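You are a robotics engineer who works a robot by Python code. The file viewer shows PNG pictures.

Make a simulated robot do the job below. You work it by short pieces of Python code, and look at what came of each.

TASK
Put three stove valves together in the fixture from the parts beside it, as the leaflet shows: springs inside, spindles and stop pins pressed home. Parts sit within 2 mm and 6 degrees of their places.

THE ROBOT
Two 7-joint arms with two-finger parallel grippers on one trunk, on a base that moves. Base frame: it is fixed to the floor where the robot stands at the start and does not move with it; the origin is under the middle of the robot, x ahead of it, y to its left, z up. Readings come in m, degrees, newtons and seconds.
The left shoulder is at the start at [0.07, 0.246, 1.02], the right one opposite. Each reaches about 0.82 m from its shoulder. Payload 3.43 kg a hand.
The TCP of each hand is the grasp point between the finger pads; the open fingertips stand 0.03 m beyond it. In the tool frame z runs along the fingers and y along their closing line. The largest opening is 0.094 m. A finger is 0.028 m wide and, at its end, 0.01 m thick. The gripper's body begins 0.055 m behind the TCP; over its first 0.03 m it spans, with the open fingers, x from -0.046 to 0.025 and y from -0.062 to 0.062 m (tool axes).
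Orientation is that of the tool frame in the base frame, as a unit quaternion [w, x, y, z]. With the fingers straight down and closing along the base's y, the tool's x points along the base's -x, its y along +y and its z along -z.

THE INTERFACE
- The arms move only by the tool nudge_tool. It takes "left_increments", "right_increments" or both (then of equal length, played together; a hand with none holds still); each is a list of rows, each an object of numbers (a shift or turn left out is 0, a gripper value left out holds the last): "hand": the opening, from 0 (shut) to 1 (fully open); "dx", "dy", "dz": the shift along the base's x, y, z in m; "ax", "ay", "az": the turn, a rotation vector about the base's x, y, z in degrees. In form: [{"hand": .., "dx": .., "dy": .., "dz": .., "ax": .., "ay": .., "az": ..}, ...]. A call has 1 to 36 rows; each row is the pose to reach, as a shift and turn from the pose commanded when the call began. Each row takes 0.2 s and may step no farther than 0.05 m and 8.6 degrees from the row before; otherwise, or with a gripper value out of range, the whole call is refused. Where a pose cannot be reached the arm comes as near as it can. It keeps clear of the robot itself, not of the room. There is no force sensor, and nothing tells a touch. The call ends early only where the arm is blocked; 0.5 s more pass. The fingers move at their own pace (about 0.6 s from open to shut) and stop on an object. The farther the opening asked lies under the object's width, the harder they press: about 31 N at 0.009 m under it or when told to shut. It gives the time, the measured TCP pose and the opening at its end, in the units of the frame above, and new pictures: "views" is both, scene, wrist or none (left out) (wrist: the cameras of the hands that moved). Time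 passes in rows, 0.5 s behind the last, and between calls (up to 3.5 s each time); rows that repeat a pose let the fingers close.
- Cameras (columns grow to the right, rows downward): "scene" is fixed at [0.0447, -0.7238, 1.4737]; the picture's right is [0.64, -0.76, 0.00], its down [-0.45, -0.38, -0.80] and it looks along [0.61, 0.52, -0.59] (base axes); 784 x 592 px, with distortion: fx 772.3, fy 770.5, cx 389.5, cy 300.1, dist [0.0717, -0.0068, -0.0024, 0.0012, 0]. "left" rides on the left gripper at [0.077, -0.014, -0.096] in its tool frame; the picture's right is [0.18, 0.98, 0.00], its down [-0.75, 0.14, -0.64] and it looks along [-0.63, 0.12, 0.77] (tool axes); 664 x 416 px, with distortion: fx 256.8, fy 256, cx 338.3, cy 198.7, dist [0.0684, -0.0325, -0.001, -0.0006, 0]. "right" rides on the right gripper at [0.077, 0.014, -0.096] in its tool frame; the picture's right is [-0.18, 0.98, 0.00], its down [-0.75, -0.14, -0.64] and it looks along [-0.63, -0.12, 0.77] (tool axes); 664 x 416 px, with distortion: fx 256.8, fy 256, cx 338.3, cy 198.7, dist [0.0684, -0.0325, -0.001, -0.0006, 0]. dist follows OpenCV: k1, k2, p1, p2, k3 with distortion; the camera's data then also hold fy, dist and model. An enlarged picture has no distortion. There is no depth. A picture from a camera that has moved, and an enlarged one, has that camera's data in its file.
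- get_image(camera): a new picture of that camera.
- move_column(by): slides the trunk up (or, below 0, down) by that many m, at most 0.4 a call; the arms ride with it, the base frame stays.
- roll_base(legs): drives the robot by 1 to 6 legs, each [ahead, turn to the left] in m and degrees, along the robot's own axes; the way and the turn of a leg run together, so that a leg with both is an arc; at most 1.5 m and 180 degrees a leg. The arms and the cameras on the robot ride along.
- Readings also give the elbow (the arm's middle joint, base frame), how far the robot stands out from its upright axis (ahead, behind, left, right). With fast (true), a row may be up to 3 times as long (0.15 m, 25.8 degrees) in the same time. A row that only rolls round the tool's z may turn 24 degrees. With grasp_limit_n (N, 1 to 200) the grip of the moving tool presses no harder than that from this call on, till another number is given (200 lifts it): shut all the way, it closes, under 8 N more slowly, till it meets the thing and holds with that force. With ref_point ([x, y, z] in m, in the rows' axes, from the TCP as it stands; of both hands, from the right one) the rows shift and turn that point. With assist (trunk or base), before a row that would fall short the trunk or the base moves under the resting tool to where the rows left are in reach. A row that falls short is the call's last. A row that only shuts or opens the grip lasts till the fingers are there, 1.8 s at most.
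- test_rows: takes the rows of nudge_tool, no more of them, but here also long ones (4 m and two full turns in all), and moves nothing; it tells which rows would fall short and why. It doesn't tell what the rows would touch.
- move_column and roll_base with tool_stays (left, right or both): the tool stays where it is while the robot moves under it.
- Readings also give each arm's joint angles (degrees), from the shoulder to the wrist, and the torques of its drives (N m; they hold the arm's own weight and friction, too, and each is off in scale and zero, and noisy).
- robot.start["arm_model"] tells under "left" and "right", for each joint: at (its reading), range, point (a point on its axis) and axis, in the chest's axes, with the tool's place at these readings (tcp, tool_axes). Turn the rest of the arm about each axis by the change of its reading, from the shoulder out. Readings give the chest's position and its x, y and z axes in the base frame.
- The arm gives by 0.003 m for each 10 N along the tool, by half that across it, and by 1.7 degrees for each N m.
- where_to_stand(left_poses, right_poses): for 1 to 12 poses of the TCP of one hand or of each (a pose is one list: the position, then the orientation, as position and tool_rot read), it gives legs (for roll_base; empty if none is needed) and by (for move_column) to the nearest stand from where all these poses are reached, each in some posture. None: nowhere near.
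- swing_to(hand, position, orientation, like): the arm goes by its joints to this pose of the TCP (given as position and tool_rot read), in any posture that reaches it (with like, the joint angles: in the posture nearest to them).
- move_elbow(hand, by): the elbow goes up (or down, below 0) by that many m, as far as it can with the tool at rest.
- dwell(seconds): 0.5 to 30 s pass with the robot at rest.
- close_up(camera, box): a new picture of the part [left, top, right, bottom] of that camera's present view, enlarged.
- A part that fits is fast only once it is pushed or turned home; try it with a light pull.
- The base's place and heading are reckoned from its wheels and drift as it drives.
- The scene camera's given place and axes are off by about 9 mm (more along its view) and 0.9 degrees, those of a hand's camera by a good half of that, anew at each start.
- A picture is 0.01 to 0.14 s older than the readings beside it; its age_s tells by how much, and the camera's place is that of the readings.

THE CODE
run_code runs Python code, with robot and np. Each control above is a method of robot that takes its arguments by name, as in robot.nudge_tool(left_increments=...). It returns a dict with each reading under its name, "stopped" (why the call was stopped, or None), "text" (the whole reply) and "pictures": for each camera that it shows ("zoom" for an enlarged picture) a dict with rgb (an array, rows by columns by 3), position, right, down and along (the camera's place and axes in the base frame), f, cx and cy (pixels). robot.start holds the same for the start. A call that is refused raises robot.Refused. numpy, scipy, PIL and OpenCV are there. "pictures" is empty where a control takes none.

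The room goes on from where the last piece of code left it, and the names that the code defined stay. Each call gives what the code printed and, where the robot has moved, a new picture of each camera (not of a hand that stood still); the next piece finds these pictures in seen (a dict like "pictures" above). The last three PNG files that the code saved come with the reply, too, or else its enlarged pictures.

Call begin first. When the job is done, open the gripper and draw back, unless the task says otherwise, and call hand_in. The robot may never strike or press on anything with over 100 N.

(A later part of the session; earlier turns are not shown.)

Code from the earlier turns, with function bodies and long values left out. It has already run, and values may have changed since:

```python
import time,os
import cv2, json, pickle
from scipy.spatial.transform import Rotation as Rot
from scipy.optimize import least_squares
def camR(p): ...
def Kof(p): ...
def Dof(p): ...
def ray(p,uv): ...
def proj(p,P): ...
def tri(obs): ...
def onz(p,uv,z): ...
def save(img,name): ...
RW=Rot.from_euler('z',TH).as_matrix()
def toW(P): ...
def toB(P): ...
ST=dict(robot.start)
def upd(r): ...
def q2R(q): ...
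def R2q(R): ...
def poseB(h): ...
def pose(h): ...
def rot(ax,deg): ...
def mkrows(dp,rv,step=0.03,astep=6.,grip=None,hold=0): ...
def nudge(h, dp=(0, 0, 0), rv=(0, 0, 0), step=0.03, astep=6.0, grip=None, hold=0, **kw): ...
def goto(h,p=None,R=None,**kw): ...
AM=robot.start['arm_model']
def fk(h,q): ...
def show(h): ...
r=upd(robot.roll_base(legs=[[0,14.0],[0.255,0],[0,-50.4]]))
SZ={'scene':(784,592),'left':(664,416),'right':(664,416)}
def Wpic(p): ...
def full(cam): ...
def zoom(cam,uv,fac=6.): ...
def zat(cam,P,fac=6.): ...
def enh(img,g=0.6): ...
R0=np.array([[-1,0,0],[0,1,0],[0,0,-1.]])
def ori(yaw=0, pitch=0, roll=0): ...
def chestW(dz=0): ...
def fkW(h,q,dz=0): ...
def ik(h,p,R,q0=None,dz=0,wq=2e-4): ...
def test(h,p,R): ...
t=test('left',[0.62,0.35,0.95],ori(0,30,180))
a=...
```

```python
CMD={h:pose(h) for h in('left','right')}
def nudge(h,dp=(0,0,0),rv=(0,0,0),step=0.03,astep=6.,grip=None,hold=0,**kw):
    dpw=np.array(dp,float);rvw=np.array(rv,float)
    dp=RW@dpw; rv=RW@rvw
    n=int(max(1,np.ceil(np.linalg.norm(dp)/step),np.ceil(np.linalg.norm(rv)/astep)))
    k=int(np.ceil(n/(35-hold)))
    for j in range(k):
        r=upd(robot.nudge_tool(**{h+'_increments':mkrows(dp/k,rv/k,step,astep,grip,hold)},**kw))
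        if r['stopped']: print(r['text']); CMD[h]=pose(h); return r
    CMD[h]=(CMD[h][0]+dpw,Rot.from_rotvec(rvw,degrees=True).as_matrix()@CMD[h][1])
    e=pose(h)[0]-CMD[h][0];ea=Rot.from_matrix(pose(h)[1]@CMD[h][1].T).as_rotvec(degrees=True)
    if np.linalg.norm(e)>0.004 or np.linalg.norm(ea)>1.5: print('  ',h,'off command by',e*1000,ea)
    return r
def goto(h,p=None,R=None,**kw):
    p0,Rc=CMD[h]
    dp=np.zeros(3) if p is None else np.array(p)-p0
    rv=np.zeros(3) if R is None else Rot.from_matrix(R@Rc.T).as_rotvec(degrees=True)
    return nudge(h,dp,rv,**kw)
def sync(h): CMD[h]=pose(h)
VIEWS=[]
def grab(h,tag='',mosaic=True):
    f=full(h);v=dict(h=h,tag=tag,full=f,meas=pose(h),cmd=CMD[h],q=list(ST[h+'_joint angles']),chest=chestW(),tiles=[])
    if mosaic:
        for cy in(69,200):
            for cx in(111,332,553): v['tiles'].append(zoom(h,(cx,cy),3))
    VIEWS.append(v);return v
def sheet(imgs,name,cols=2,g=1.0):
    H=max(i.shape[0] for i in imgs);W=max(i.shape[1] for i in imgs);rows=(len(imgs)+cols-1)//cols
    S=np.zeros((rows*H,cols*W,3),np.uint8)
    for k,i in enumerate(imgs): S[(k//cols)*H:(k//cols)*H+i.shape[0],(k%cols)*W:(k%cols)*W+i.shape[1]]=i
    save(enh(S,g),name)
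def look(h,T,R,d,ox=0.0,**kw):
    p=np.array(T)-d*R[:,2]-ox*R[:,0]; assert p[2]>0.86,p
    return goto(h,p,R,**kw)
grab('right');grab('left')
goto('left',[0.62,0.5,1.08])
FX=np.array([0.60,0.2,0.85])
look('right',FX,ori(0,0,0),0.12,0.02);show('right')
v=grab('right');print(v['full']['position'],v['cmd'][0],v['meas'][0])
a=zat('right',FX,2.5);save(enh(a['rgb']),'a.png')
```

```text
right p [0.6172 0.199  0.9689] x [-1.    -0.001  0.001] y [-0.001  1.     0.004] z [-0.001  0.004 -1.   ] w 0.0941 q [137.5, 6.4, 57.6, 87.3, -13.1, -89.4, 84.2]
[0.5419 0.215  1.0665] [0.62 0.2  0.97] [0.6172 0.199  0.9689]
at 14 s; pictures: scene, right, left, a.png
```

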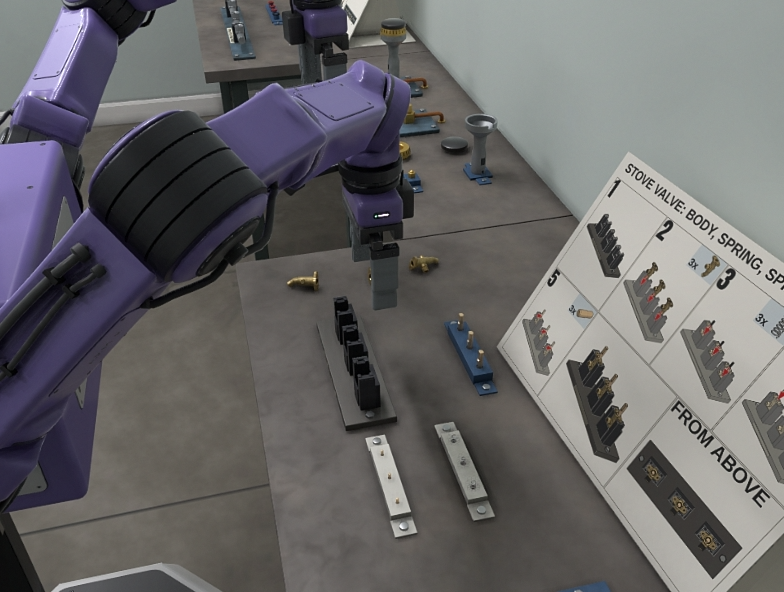

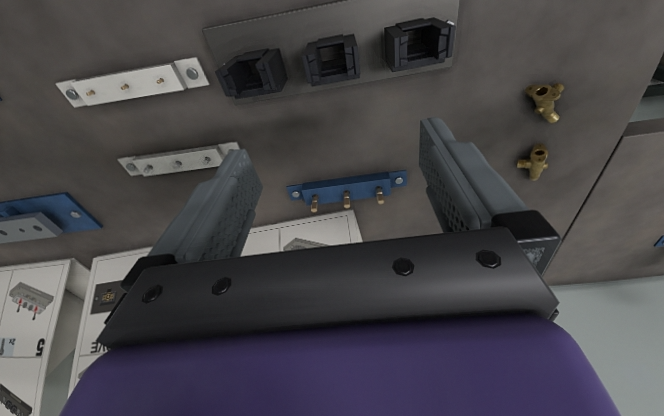

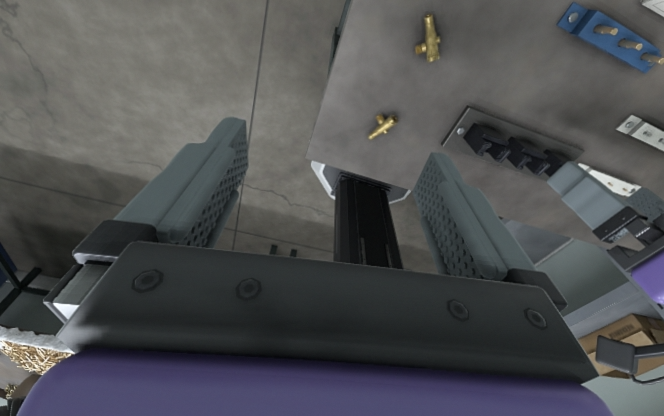

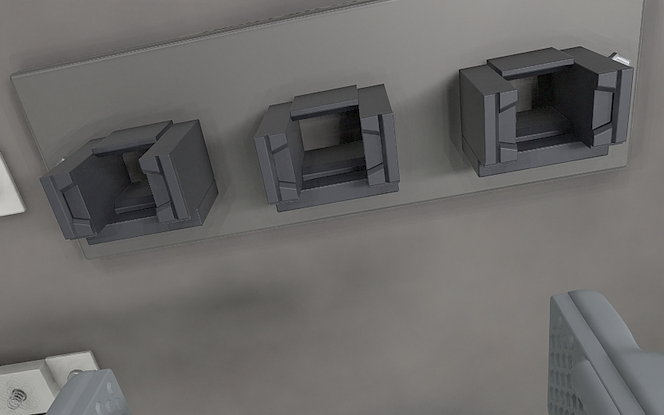

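```python
def safe_goto(h,p,R,**kw):
    t=test(h,p,R)
    if 'every row is in reach' not in t['text']: print('skip',p,t['text']); return False
    goto(h,p,R,**kw); return True
L=[([0.60,0.08,1.00],ori(0,35,0)),([0.64,0.0,0.98],ori(0,25,25)),([0.62,0.15,0.98],ori(-25,30,0)),([0.60,-0.05,0.98],ori(25,35,-10)),([0.66,0.05,0.95],ori(0,15,0)),([0.62,0.02,0.96],ori(0,0,-35)),([0.62,0.14,0.96],ori(0,0,40)),([0.60,0.10,0.95],ori(70,25,60)),([0.60,0.16,0.97],ori(-70,20,-60))]
ims=[]
for p,R in L:
    if safe_goto('right',p,R):
        v=grab('right');ims.append(v['full']['rgb']);print(v['q'],(v['meas'][0]-v['cmd'][0])*1000,ST['chest position'])
sheet(ims,'a.png',3,0.8)
```

```text
[158.0, 33.5, 51.0, 127.5, -59.0, -68.2, 98.3] [ 0.6428  0.7967 -1.1   ] [0.2412, 0.063, 1.0205]
[153.4, 43.6, 43.7, 119.5, -52.1, -73.0, 104.0] [-1.3154  0.3821 -0.6   ] [0.2398, 0.0623, 1.0192]
[151.9, 8.6, 54.2, 108.1, -41.4, -78.3, 123.2] [-2.1186  1.2777  1.3   ] [0.2396, 0.0623, 1.0188]
[152.6, 77.3, 48.0, 133.1, -62.4, -76.4, 39.9] [-1.6395  1.2711 -1.    ] [0.2416, 0.0619, 1.0188]
[142.1, 31.3, 48.9, 107.4, -41.8, -75.6, 77.7] [-2.1945  1.627  -1.2   ] [0.2413, 0.0623, 1.021]
[138.2, 38.5, 54.8, 105.4, -25.9, -96.6, 44.9] [-0.6678  0.9015  0.8   ] [0.2416, 0.0616, 1.0187]
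[146.8, 9.4, 45.0, 95.5, -7.9, -81.2, 111.4] [-0.6965  1.7658  0.    ] [0.2417, 0.0617, 1.0191]
[140.0, 43.0, 53.6, 117.8, -34.8, -61.6, 61.7] [-0.5956  0.5076  0.2   ] [0.2417, 0.0619, 1.0188]
[149.3, -1.5, 50.0, 93.9, -12.7, -93.7, 98.0] [-1.2439  2.895   0.1   ] [0.241, 0.0619, 1.0191]
at 34 s; pictures: scene, right, a.png
```

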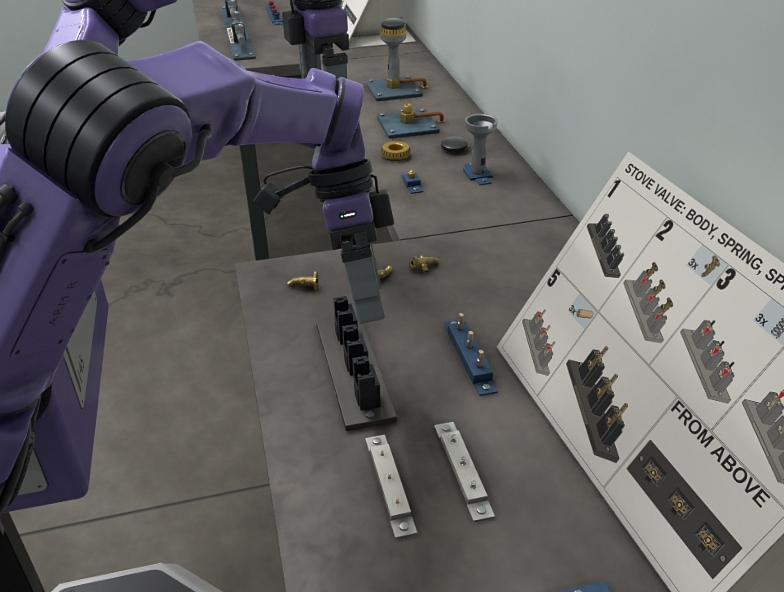

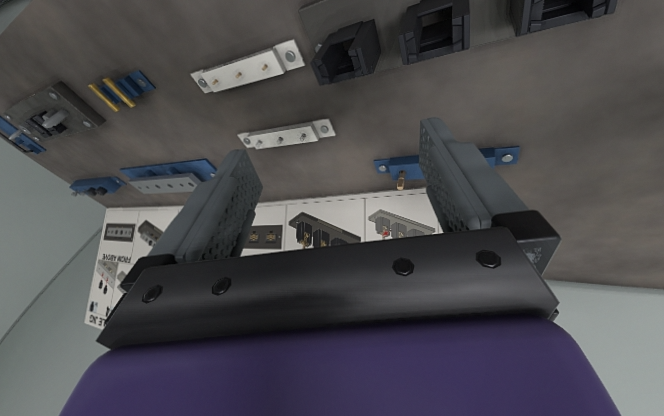

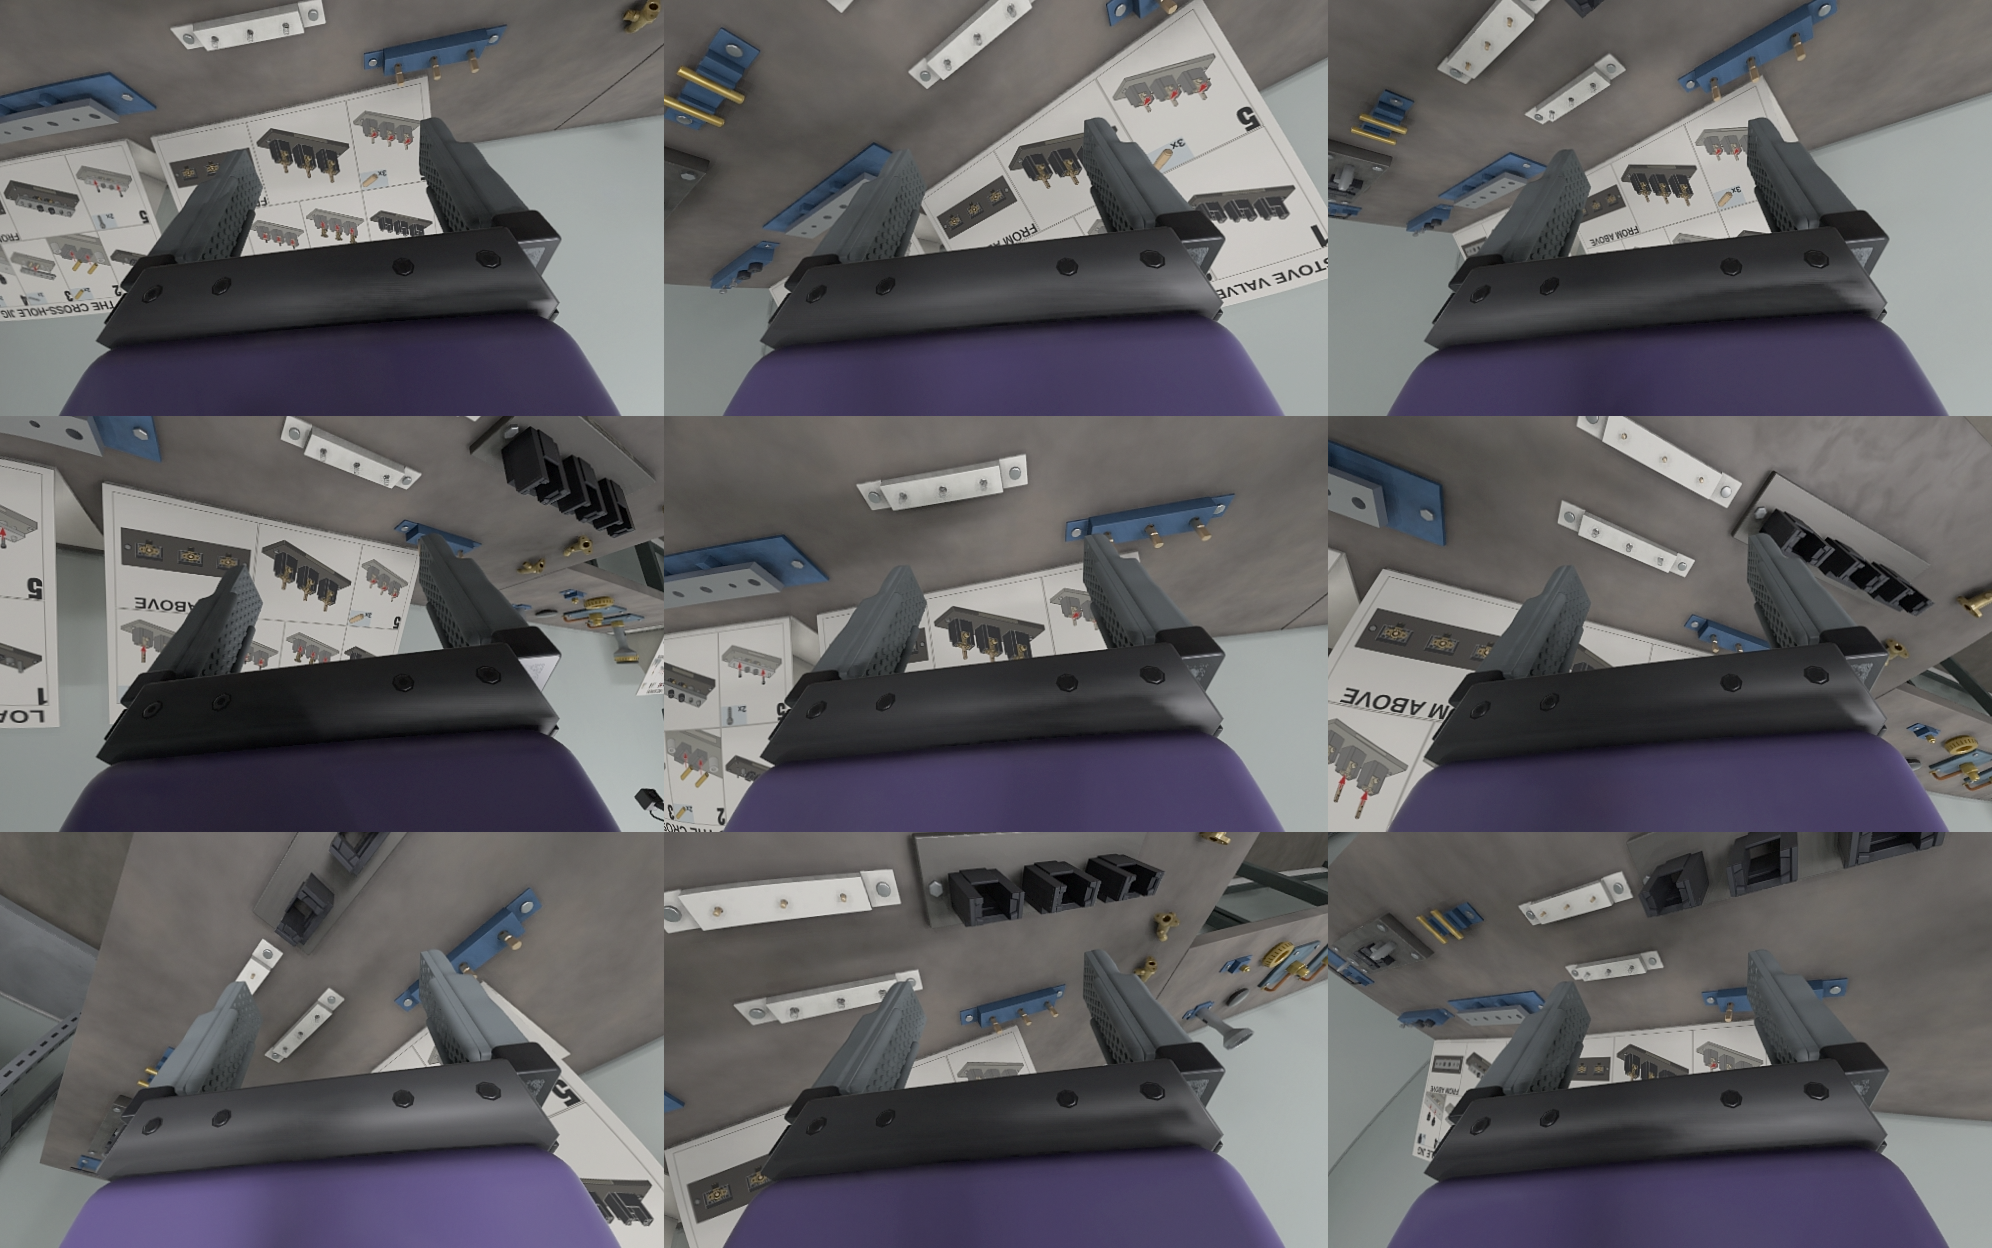

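```python
for v in VIEWS:
    f=v['full'];out=[]
    for k in('cmd','meas'):
        p,R=v[k];out+= [(R.T@(f['position']-p)*1000).round(2),Rot.from_matrix(R.T@camR(f)).as_rotvec(degrees=True).round(2)]
    c,C=v['chest'];a,B,_=fk(v['h'],v['q']);p=c+C@a;R=C@B
    out+=[(R.T@(f['position']-p)*1000).round(2)]
    print(v['h'],*out)
print(ST['right_tool_rot'],ST['right_position'])
t=VIEWS[-1]['tiles'][0];print({a:b for a,b in t.items() if a!='rgb'})
```

```text
right [ 76.73  15.21 -96.51] [-29.08 -34.74  96.16] [ 76.73  15.21 -96.51] [-29.08 -34.74  96.16] [ 75.37  13.89 -95.23]
left [ 77.01 -12.8  -96.51] [-33.2  -27.53  75.86] [ 77.01 -12.8  -96.51] [-33.2  -27.53  75.86] [ 76.97 -12.73 -95.04]
right [ 78.08  15.04 -96.5 ] [-28.95 -34.79  96.06] [ 75.42  16.46 -97.44] [-28.84 -35.03  96.  ] [ 75.85  14.7  -96.13]
right [ 76.96  14.21 -95.52] [-29.16 -34.69  95.9 ] [ 76.89  14.11 -96.66] [-28.95 -35.01  95.94] [ 76.95  13.56 -95.18]
right [ 77.98  13.26 -96.88] [-28.96 -34.43  96.1 ] [ 77.09  14.22 -96.3 ] [-29.03 -34.99  96.07] [ 76.1   15.43 -96.72]
right [ 78.41  14.14 -98.85] [-29.2  -34.57  96.25] [ 77.03  14.46 -96.33] [-28.98 -34.91  96.04] [ 75.84  15.92 -96.43]
right [ 76.91  15.78 -94.75] [-29.34 -35.    96.26] [ 75.47  13.55 -95.4 ] [-29.11 -34.76  96.11] [ 76.15  14.52 -96.38]
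right [ 78.33  15.21 -96.15] [-29.23 -34.67  95.88] [ 75.93  13.83 -96.68] [-29.17 -34.79  95.91] [ 76.76  14.14 -95.3 ]
right [ 76.49  15.06 -96.8 ] [-29.32 -34.79  95.94] [ 76.02  14.66 -96.24] [-28.9  -34.9   96.13] [ 76.75  13.81 -96.29]
right [ 78.23  15.72 -96.1 ] [-28.6  -34.94  96.04] [ 76.92  14.31 -95.89] [-28.9  -34.89  95.87] [ 77.61  14.16 -95.92]
right [ 77.83  16.4  -96.26] [-28.93 -34.86  96.35] [ 77.44  15.56 -96.17] [-28.92 -34.86  96.06] [ 77.21  14.74 -96.84]
right [ 78.48  16.2  -96.44] [-29.02 -34.65  96.16] [ 77.13  13.81 -95.05] [-29.09 -34.81  95.99] [ 77.85  14.78 -96.66]
[0.02, 0.389, 0.905, -0.171] [0.5786, -0.2242, 0.9701]
{'position': array([0.5153, 0.2176, 1.0424]), 'right': array([ 0.3675,  0.8939, -0.2565]), 'down': array([ 0.6332, -0.0385,  0.7731]), 'along': array([ 0.6812, -0.4465, -0.5802]), 'f': 728.9, 'cx': 982.5, 'cy': 578.0, 'age_s': 0.098}
at 34 s; pictures: none, as the robot has not moved
```

```python
goto('right',[0.52,-0.15,1.02],ori(0,0,0))
L=[([0.62,0.41,0.97],ori(0,0,180)),([0.66,0.41,0.93],ori(0,15,180)),([0.70,0.38,0.95],ori(0,10,215)),([0.62,0.25,0.97],ori(0,20,180)),([0.64,0.18,0.98],ori(0,55,180)),([0.66,0.16,0.98],ori(-25,60,180)),([0.62,0.25,0.97],ori(-45,45,200)),([0.60,0.22,0.96],ori(0,20,240)),([0.62,0.2,0.96],ori(0,0,270)),([0.62,0.18,0.97],ori(0,20,310))]
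ims=[]
for p,R in L:
    if safe_goto('left',p,R):
        v=grab('left');ims.append(v['full']['rgb']);print(v['q'],(v['meas'][0]-v['cmd'][0])*1000,ST['left_elbow'][2])
sheet(ims,'a.png',3,0.8)
```

```text
[132.6, 54.7, 63.3, 109.6, -29.0, -111.3, -92.6] [-2.0837  1.5862 -0.8   ] 1.139
[126.2, 57.7, 64.4, 114.5, -54.6, -94.6, -96.2] [ 1.8554  1.3058 -2.    ] 1.1155
[120.6, 46.2, 70.9, 98.6, -45.2, -101.8, -132.3] [-0.2138  0.7537 -0.5   ] 1.123
[133.0, 31.6, 68.5, 113.2, -48.8, -89.7, -76.1] [ 1.7191 -1.4705  0.5   ] 1.1881
[137.7, 15.5, 64.5, 120.0, -85.9, -85.1, -44.8] [ 0.1567 -0.124  -1.4   ] 1.2231
[128.9, 27.8, 65.6, 123.2, -112.0, -63.7, -68.3] [-0.8129 -0.8808 -0.5   ] 1.1782
[136.5, 52.7, 59.4, 130.8, -79.1, -47.2, -148.3] [-0.3954 -0.7931  1.6   ] 1.1521
[143.6, 22.3, 59.4, 114.1, -44.4, -76.6, -138.7] [-0.4716  0.4906  0.6   ] 1.2342
[123.0, 20.1, 73.2, 93.5, -27.7, -101.7, -169.7] [0.9019 0.0946 0.    ] 1.1702
[88.6, 17.0, 112.9, 103.7, -50.9, -142.7, -173.0] [ 0.0817 -1.8794  0.9   ] 1.0203
at 55 s; pictures: scene, right, left, a.png
```

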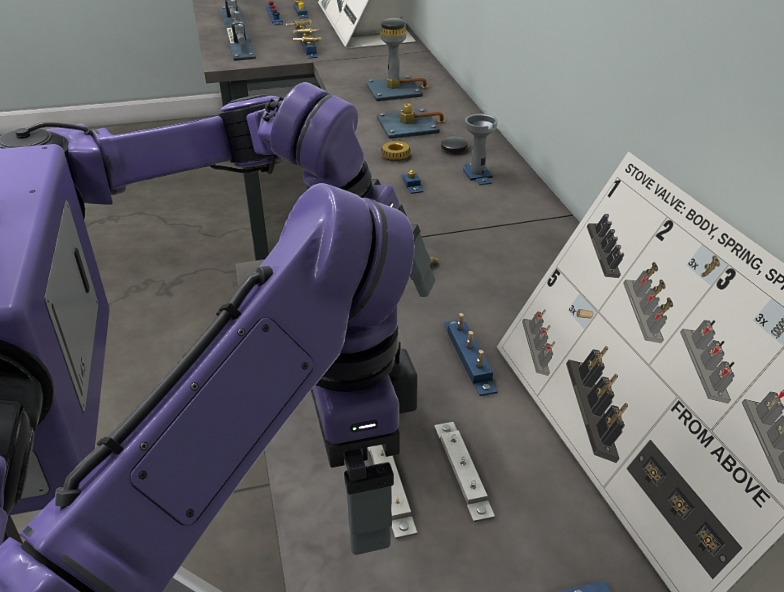

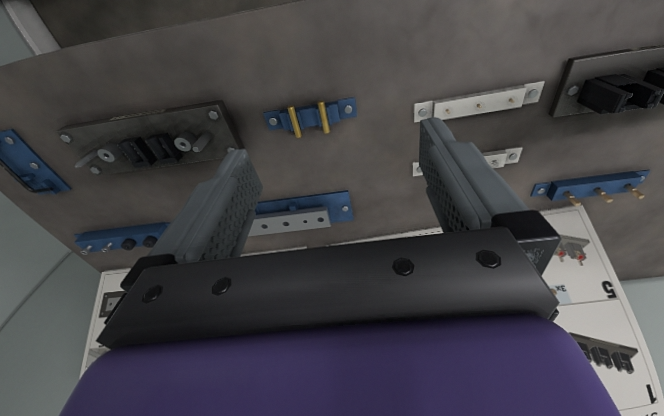

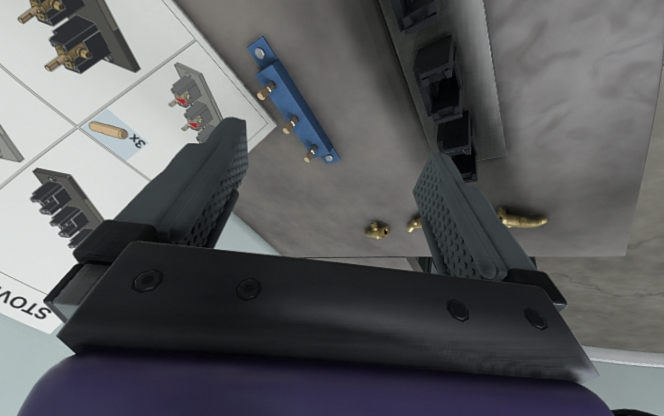

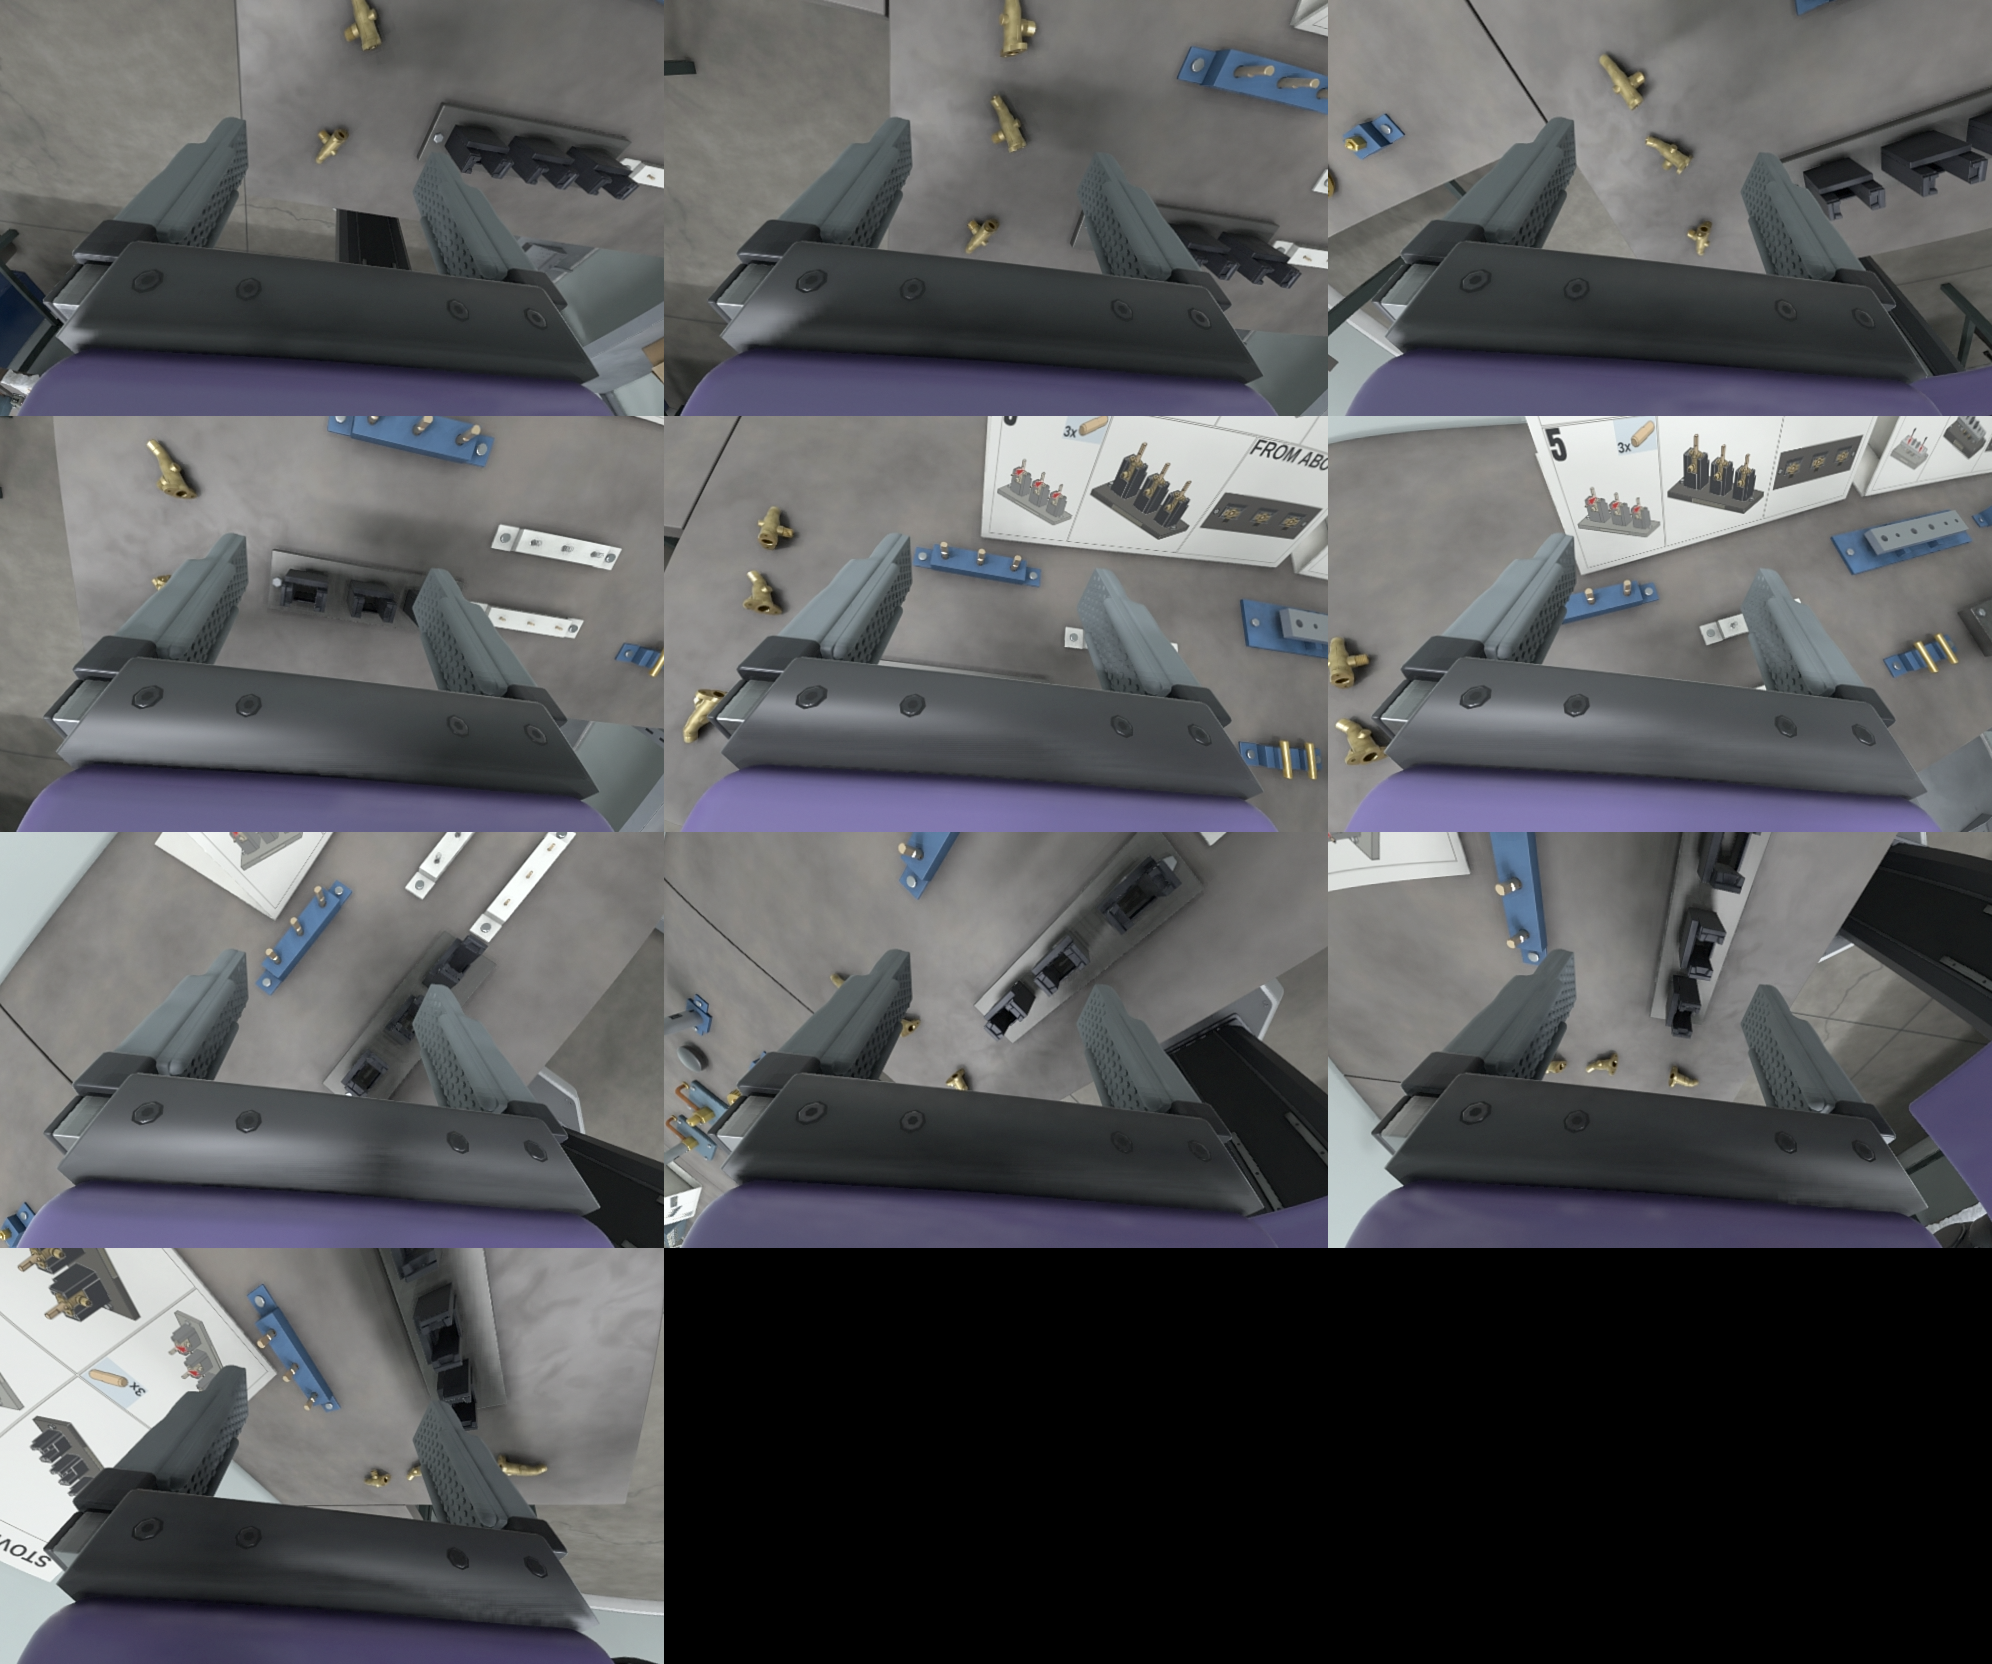

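```python
print(os.cpu_count())
import subprocess,sys
print(subprocess.run([sys.executable,'-m','pip','list'],capture_output=True,text=True).stdout[:1500])
GM={'right':[(95,345),(120,290),(128,262),(145,250),(190,185),(215,170),(228,148),(247,146),(266,182),(250,250),(442,228),(424,195),(416,118),(440,112),(460,140),(477,140),(523,208),(545,208),(565,238),(552,275),(562,310),(620,416),(55,416)],
    'left':[(10,416),(55,345),(42,300),(72,245),(100,216),(118,214),(183,140),(205,136),(222,114),(249,116),(251,178),(222,245),(426,266),(411,188),(428,149),(448,150),(464,178),(482,184),(536,266),(552,270),(570,303),(565,312),(602,375),(630,416)]}
def gmask(h):
    m=np.ones((416,664),np.uint8);cv2.fillPoly(m,[np.array(GM[h],np.int32)],0);return cv2.erode(m,np.ones((5,5),np.uint8))
GMASK={h:gmask(h) for h in GM}
def projc(p,c):
    # camera-frame points -> pixels
    z=np.maximum(c[...,2],1e-6);x=c[...,0]/z;y=c[...,1]/z
    d=p.get('dist',None)
    if d is not None:
        r2=np.minimum(x*x+y*y,3);k=1+d[0]*r2+d[1]*r2*r2
        x,y=x*k+2*d[2]*x*y+d[3]*(r2+2*x*x),y*k+d[2]*(r2+2*y*y)+2*d[3]*x*y
    return np.stack([p['f']*x+p['cx'],p.get('fy',p['f'])*y+p['cy']],-1)
def sample(v,P,campose=None,mask=True):
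    f=v['full'];o,R=campose if campose is not None else v.get('cam',(f['position'],camR(f)))
    c=(P-o)@R;uv=projc(f,c).astype(np.float32)
    if mask and v['h'] in GMASK: ok=cv2.remap(GMASK[v['h']],uv[...,0],uv[...,1],cv2.INTER_NEAREST,borderValue=0)>0
    else: ok=np.ones(c.shape[:2],bool)
    ok&=c[...,2]>0.02
    out=np.zeros(c.shape[:2]+(3,),np.float32);got=np.zeros(c.shape[:2],bool)
    for t in sorted(v['tiles'],key=lambda t:t['f']):
        u=projc(t,c).astype(np.float32);H,W=t['rgb'].shape[:2]
        m=(u[...,0]>=0.5)&(u[...,0]<=W-1.5)&(u[...,1]>=0.5)&(u[...,1]<=H-1.5)
        if m.any():
            s=cv2.remap(t['rgb'],u[...,0],u[...,1],cv2.INTER_LINEAR);out[m]=s[m];got|=m
    return out,ok&got
def grid(o,ex,ey,nx,ny):
    j,i=np.meshgrid(np.arange(nx),np.arange(ny));return np.array(o)+j[...,None]*np.array(ex)+i[...,None]*np.array(ey)
G=grid([0.85,0.5,0.785],[0,-0.0007,0],[-0.0007,0,0],950,560)
ims=[]
for k in(2,7,9,15,16,18):
    im,ok=sample(VIEWS[k],G);g=im.mean(2);w=ok.astype(np.float32)
    lo=cv2.GaussianBlur(g*w,(0,0),12)/(cv2.GaussianBlur(w,(0,0),12)+1e-6)
    hp=np.clip(128+1200*(cv2.GaussianBlur(g,(0,0),1)/(lo+1)-1),0,255)*ok
    ims.append(np.dstack([hp]*3).astype(np.uint8))
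sheet(ims,'a.png',2)
```

```text
2
at 55 s; pictures: a.png
```

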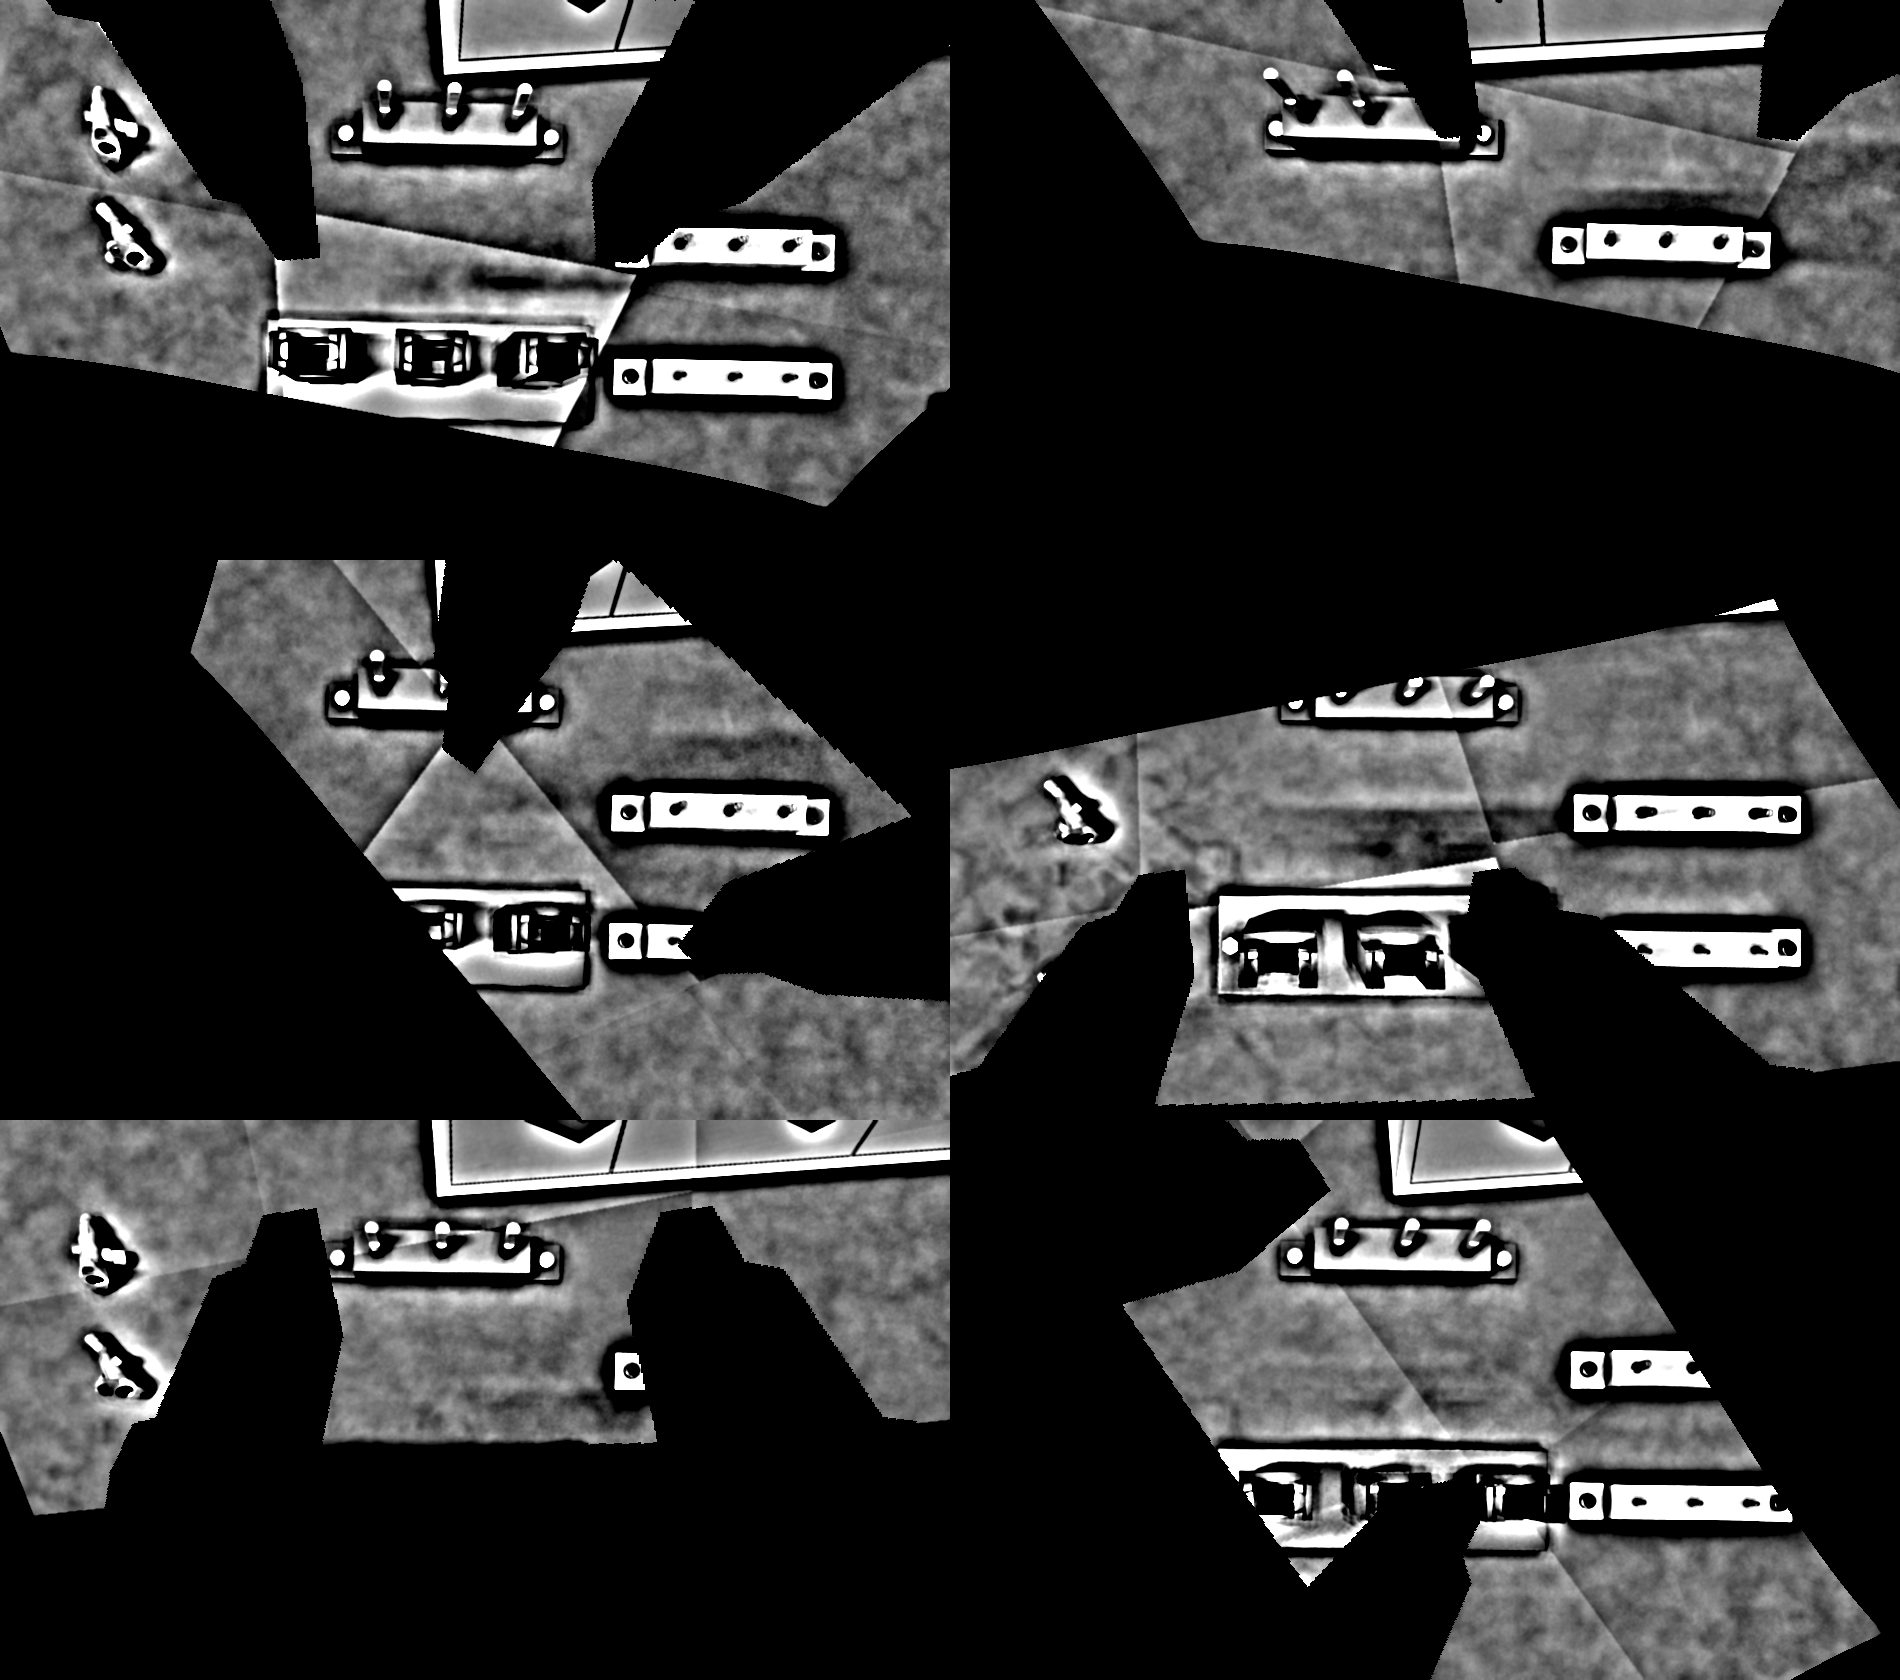

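```python
def gainfix(v):
    f=v['full']
    for t in v['tiles']:
        if 'g' in t: continue
        H,W=t['rgb'].shape[:2];j,i=np.meshgrid(np.arange(4,W,8),np.arange(4,H,8))
        c=np.stack([(j-t['cx'])/t['f'],(i-t['cy'])/t['f'],np.ones(j.shape)],-1);u=projc(f,c).astype(np.float32)
        a=cv2.remap(f['rgb'],u[...,0],u[...,1],cv2.INTER_LINEAR,borderMode=cv2.BORDER_REPLICATE).astype(float);b=t['rgb'][i,j].astype(float)
        t['g']=float(np.median((a.mean(2)+1)/(b.mean(2)+1)));t['rgb']=np.clip(t['rgb']*t['g'],0,255).astype(np.uint8)
for v in VIEWS: gainfix(v)
sift=cv2.SIFT_create(3000)
def feats(v):
    out=[];D=[]
    for t in v['tiles']:
        k,d=sift.detectAndCompute(cv2.cvtColor(t['rgb'],cv2.COLOR_RGB2GRAY),None)
        if d is None: continue
        for kk,dd in zip(k,d):
            c=np.array([(kk.pt[0]-t['cx'])/t['f'],(kk.pt[1]-t['cy'])/t['f'],1]);u=projc(v['full'],c)
            if 0<=u[0]<664 and 0<=u[1]<416 and GMASK[v['h']][int(u[1]),int(u[0])]: out.append((t,kk.pt));D.append(dd)
    return out,np.array(D)
fa,da=feats(VIEWS[3]);fb,db=feats(VIEWS[6])
ms=[m for m,n in cv2.BFMatcher().knnMatch(da,db,2) if m.distance<0.7*n.distance]
P=[]
for m in ms:
    p,e=tri([fa[m.queryIdx],fb[m.trainIdx]])
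    if e[0]<0.003 and -0.1<p[1]<0.22 and p[0]>0.79 and p[0]<1.1: P.append(p)
P=np.array(P);print(len(ms),len(P),P.min(0),P.max(0))
s=least_squares(lambda x:P[:,0]-(x[0]+x[1]*P[:,1]+x[2]*(P[:,2]-0.785)),[0.8,0,0.5],loss='cauchy',f_scale=0.001);print(s.x,np.median(abs(s.fun)))
LP=s.x
def leafgrid(res):
    o=np.array([LP[0]+LP[1]*0.23,0.23,0.785]);ex=-np.array([LP[1],1,0]);ex/=np.linalg.norm(ex)
    n=np.array([1,-LP[1],-LP[2]]);n/=np.linalg.norm(n);up=np.cross(n,-ex);up*=np.sign(up[2])
    return grid(o+up*0.25,ex*res,-up*res,int(0.34/res),int(0.25/res))
G=leafgrid(0.0005)
sheet([(lambda a:(a[0]*a[1][...,None]).astype(np.uint8))(sample(VIEWS[k],G)) for k in(3,4,6,16,17,21)],'a.png',3)
```

```text
153 42 [ 0.8018 -0.0669  0.811 ] [0.8983 0.1608 0.9829]
[ 0.7835 -0.0508  0.5896] 0.00027397931598066583
at 55 s; pictures: none, as the robot has not moved
```

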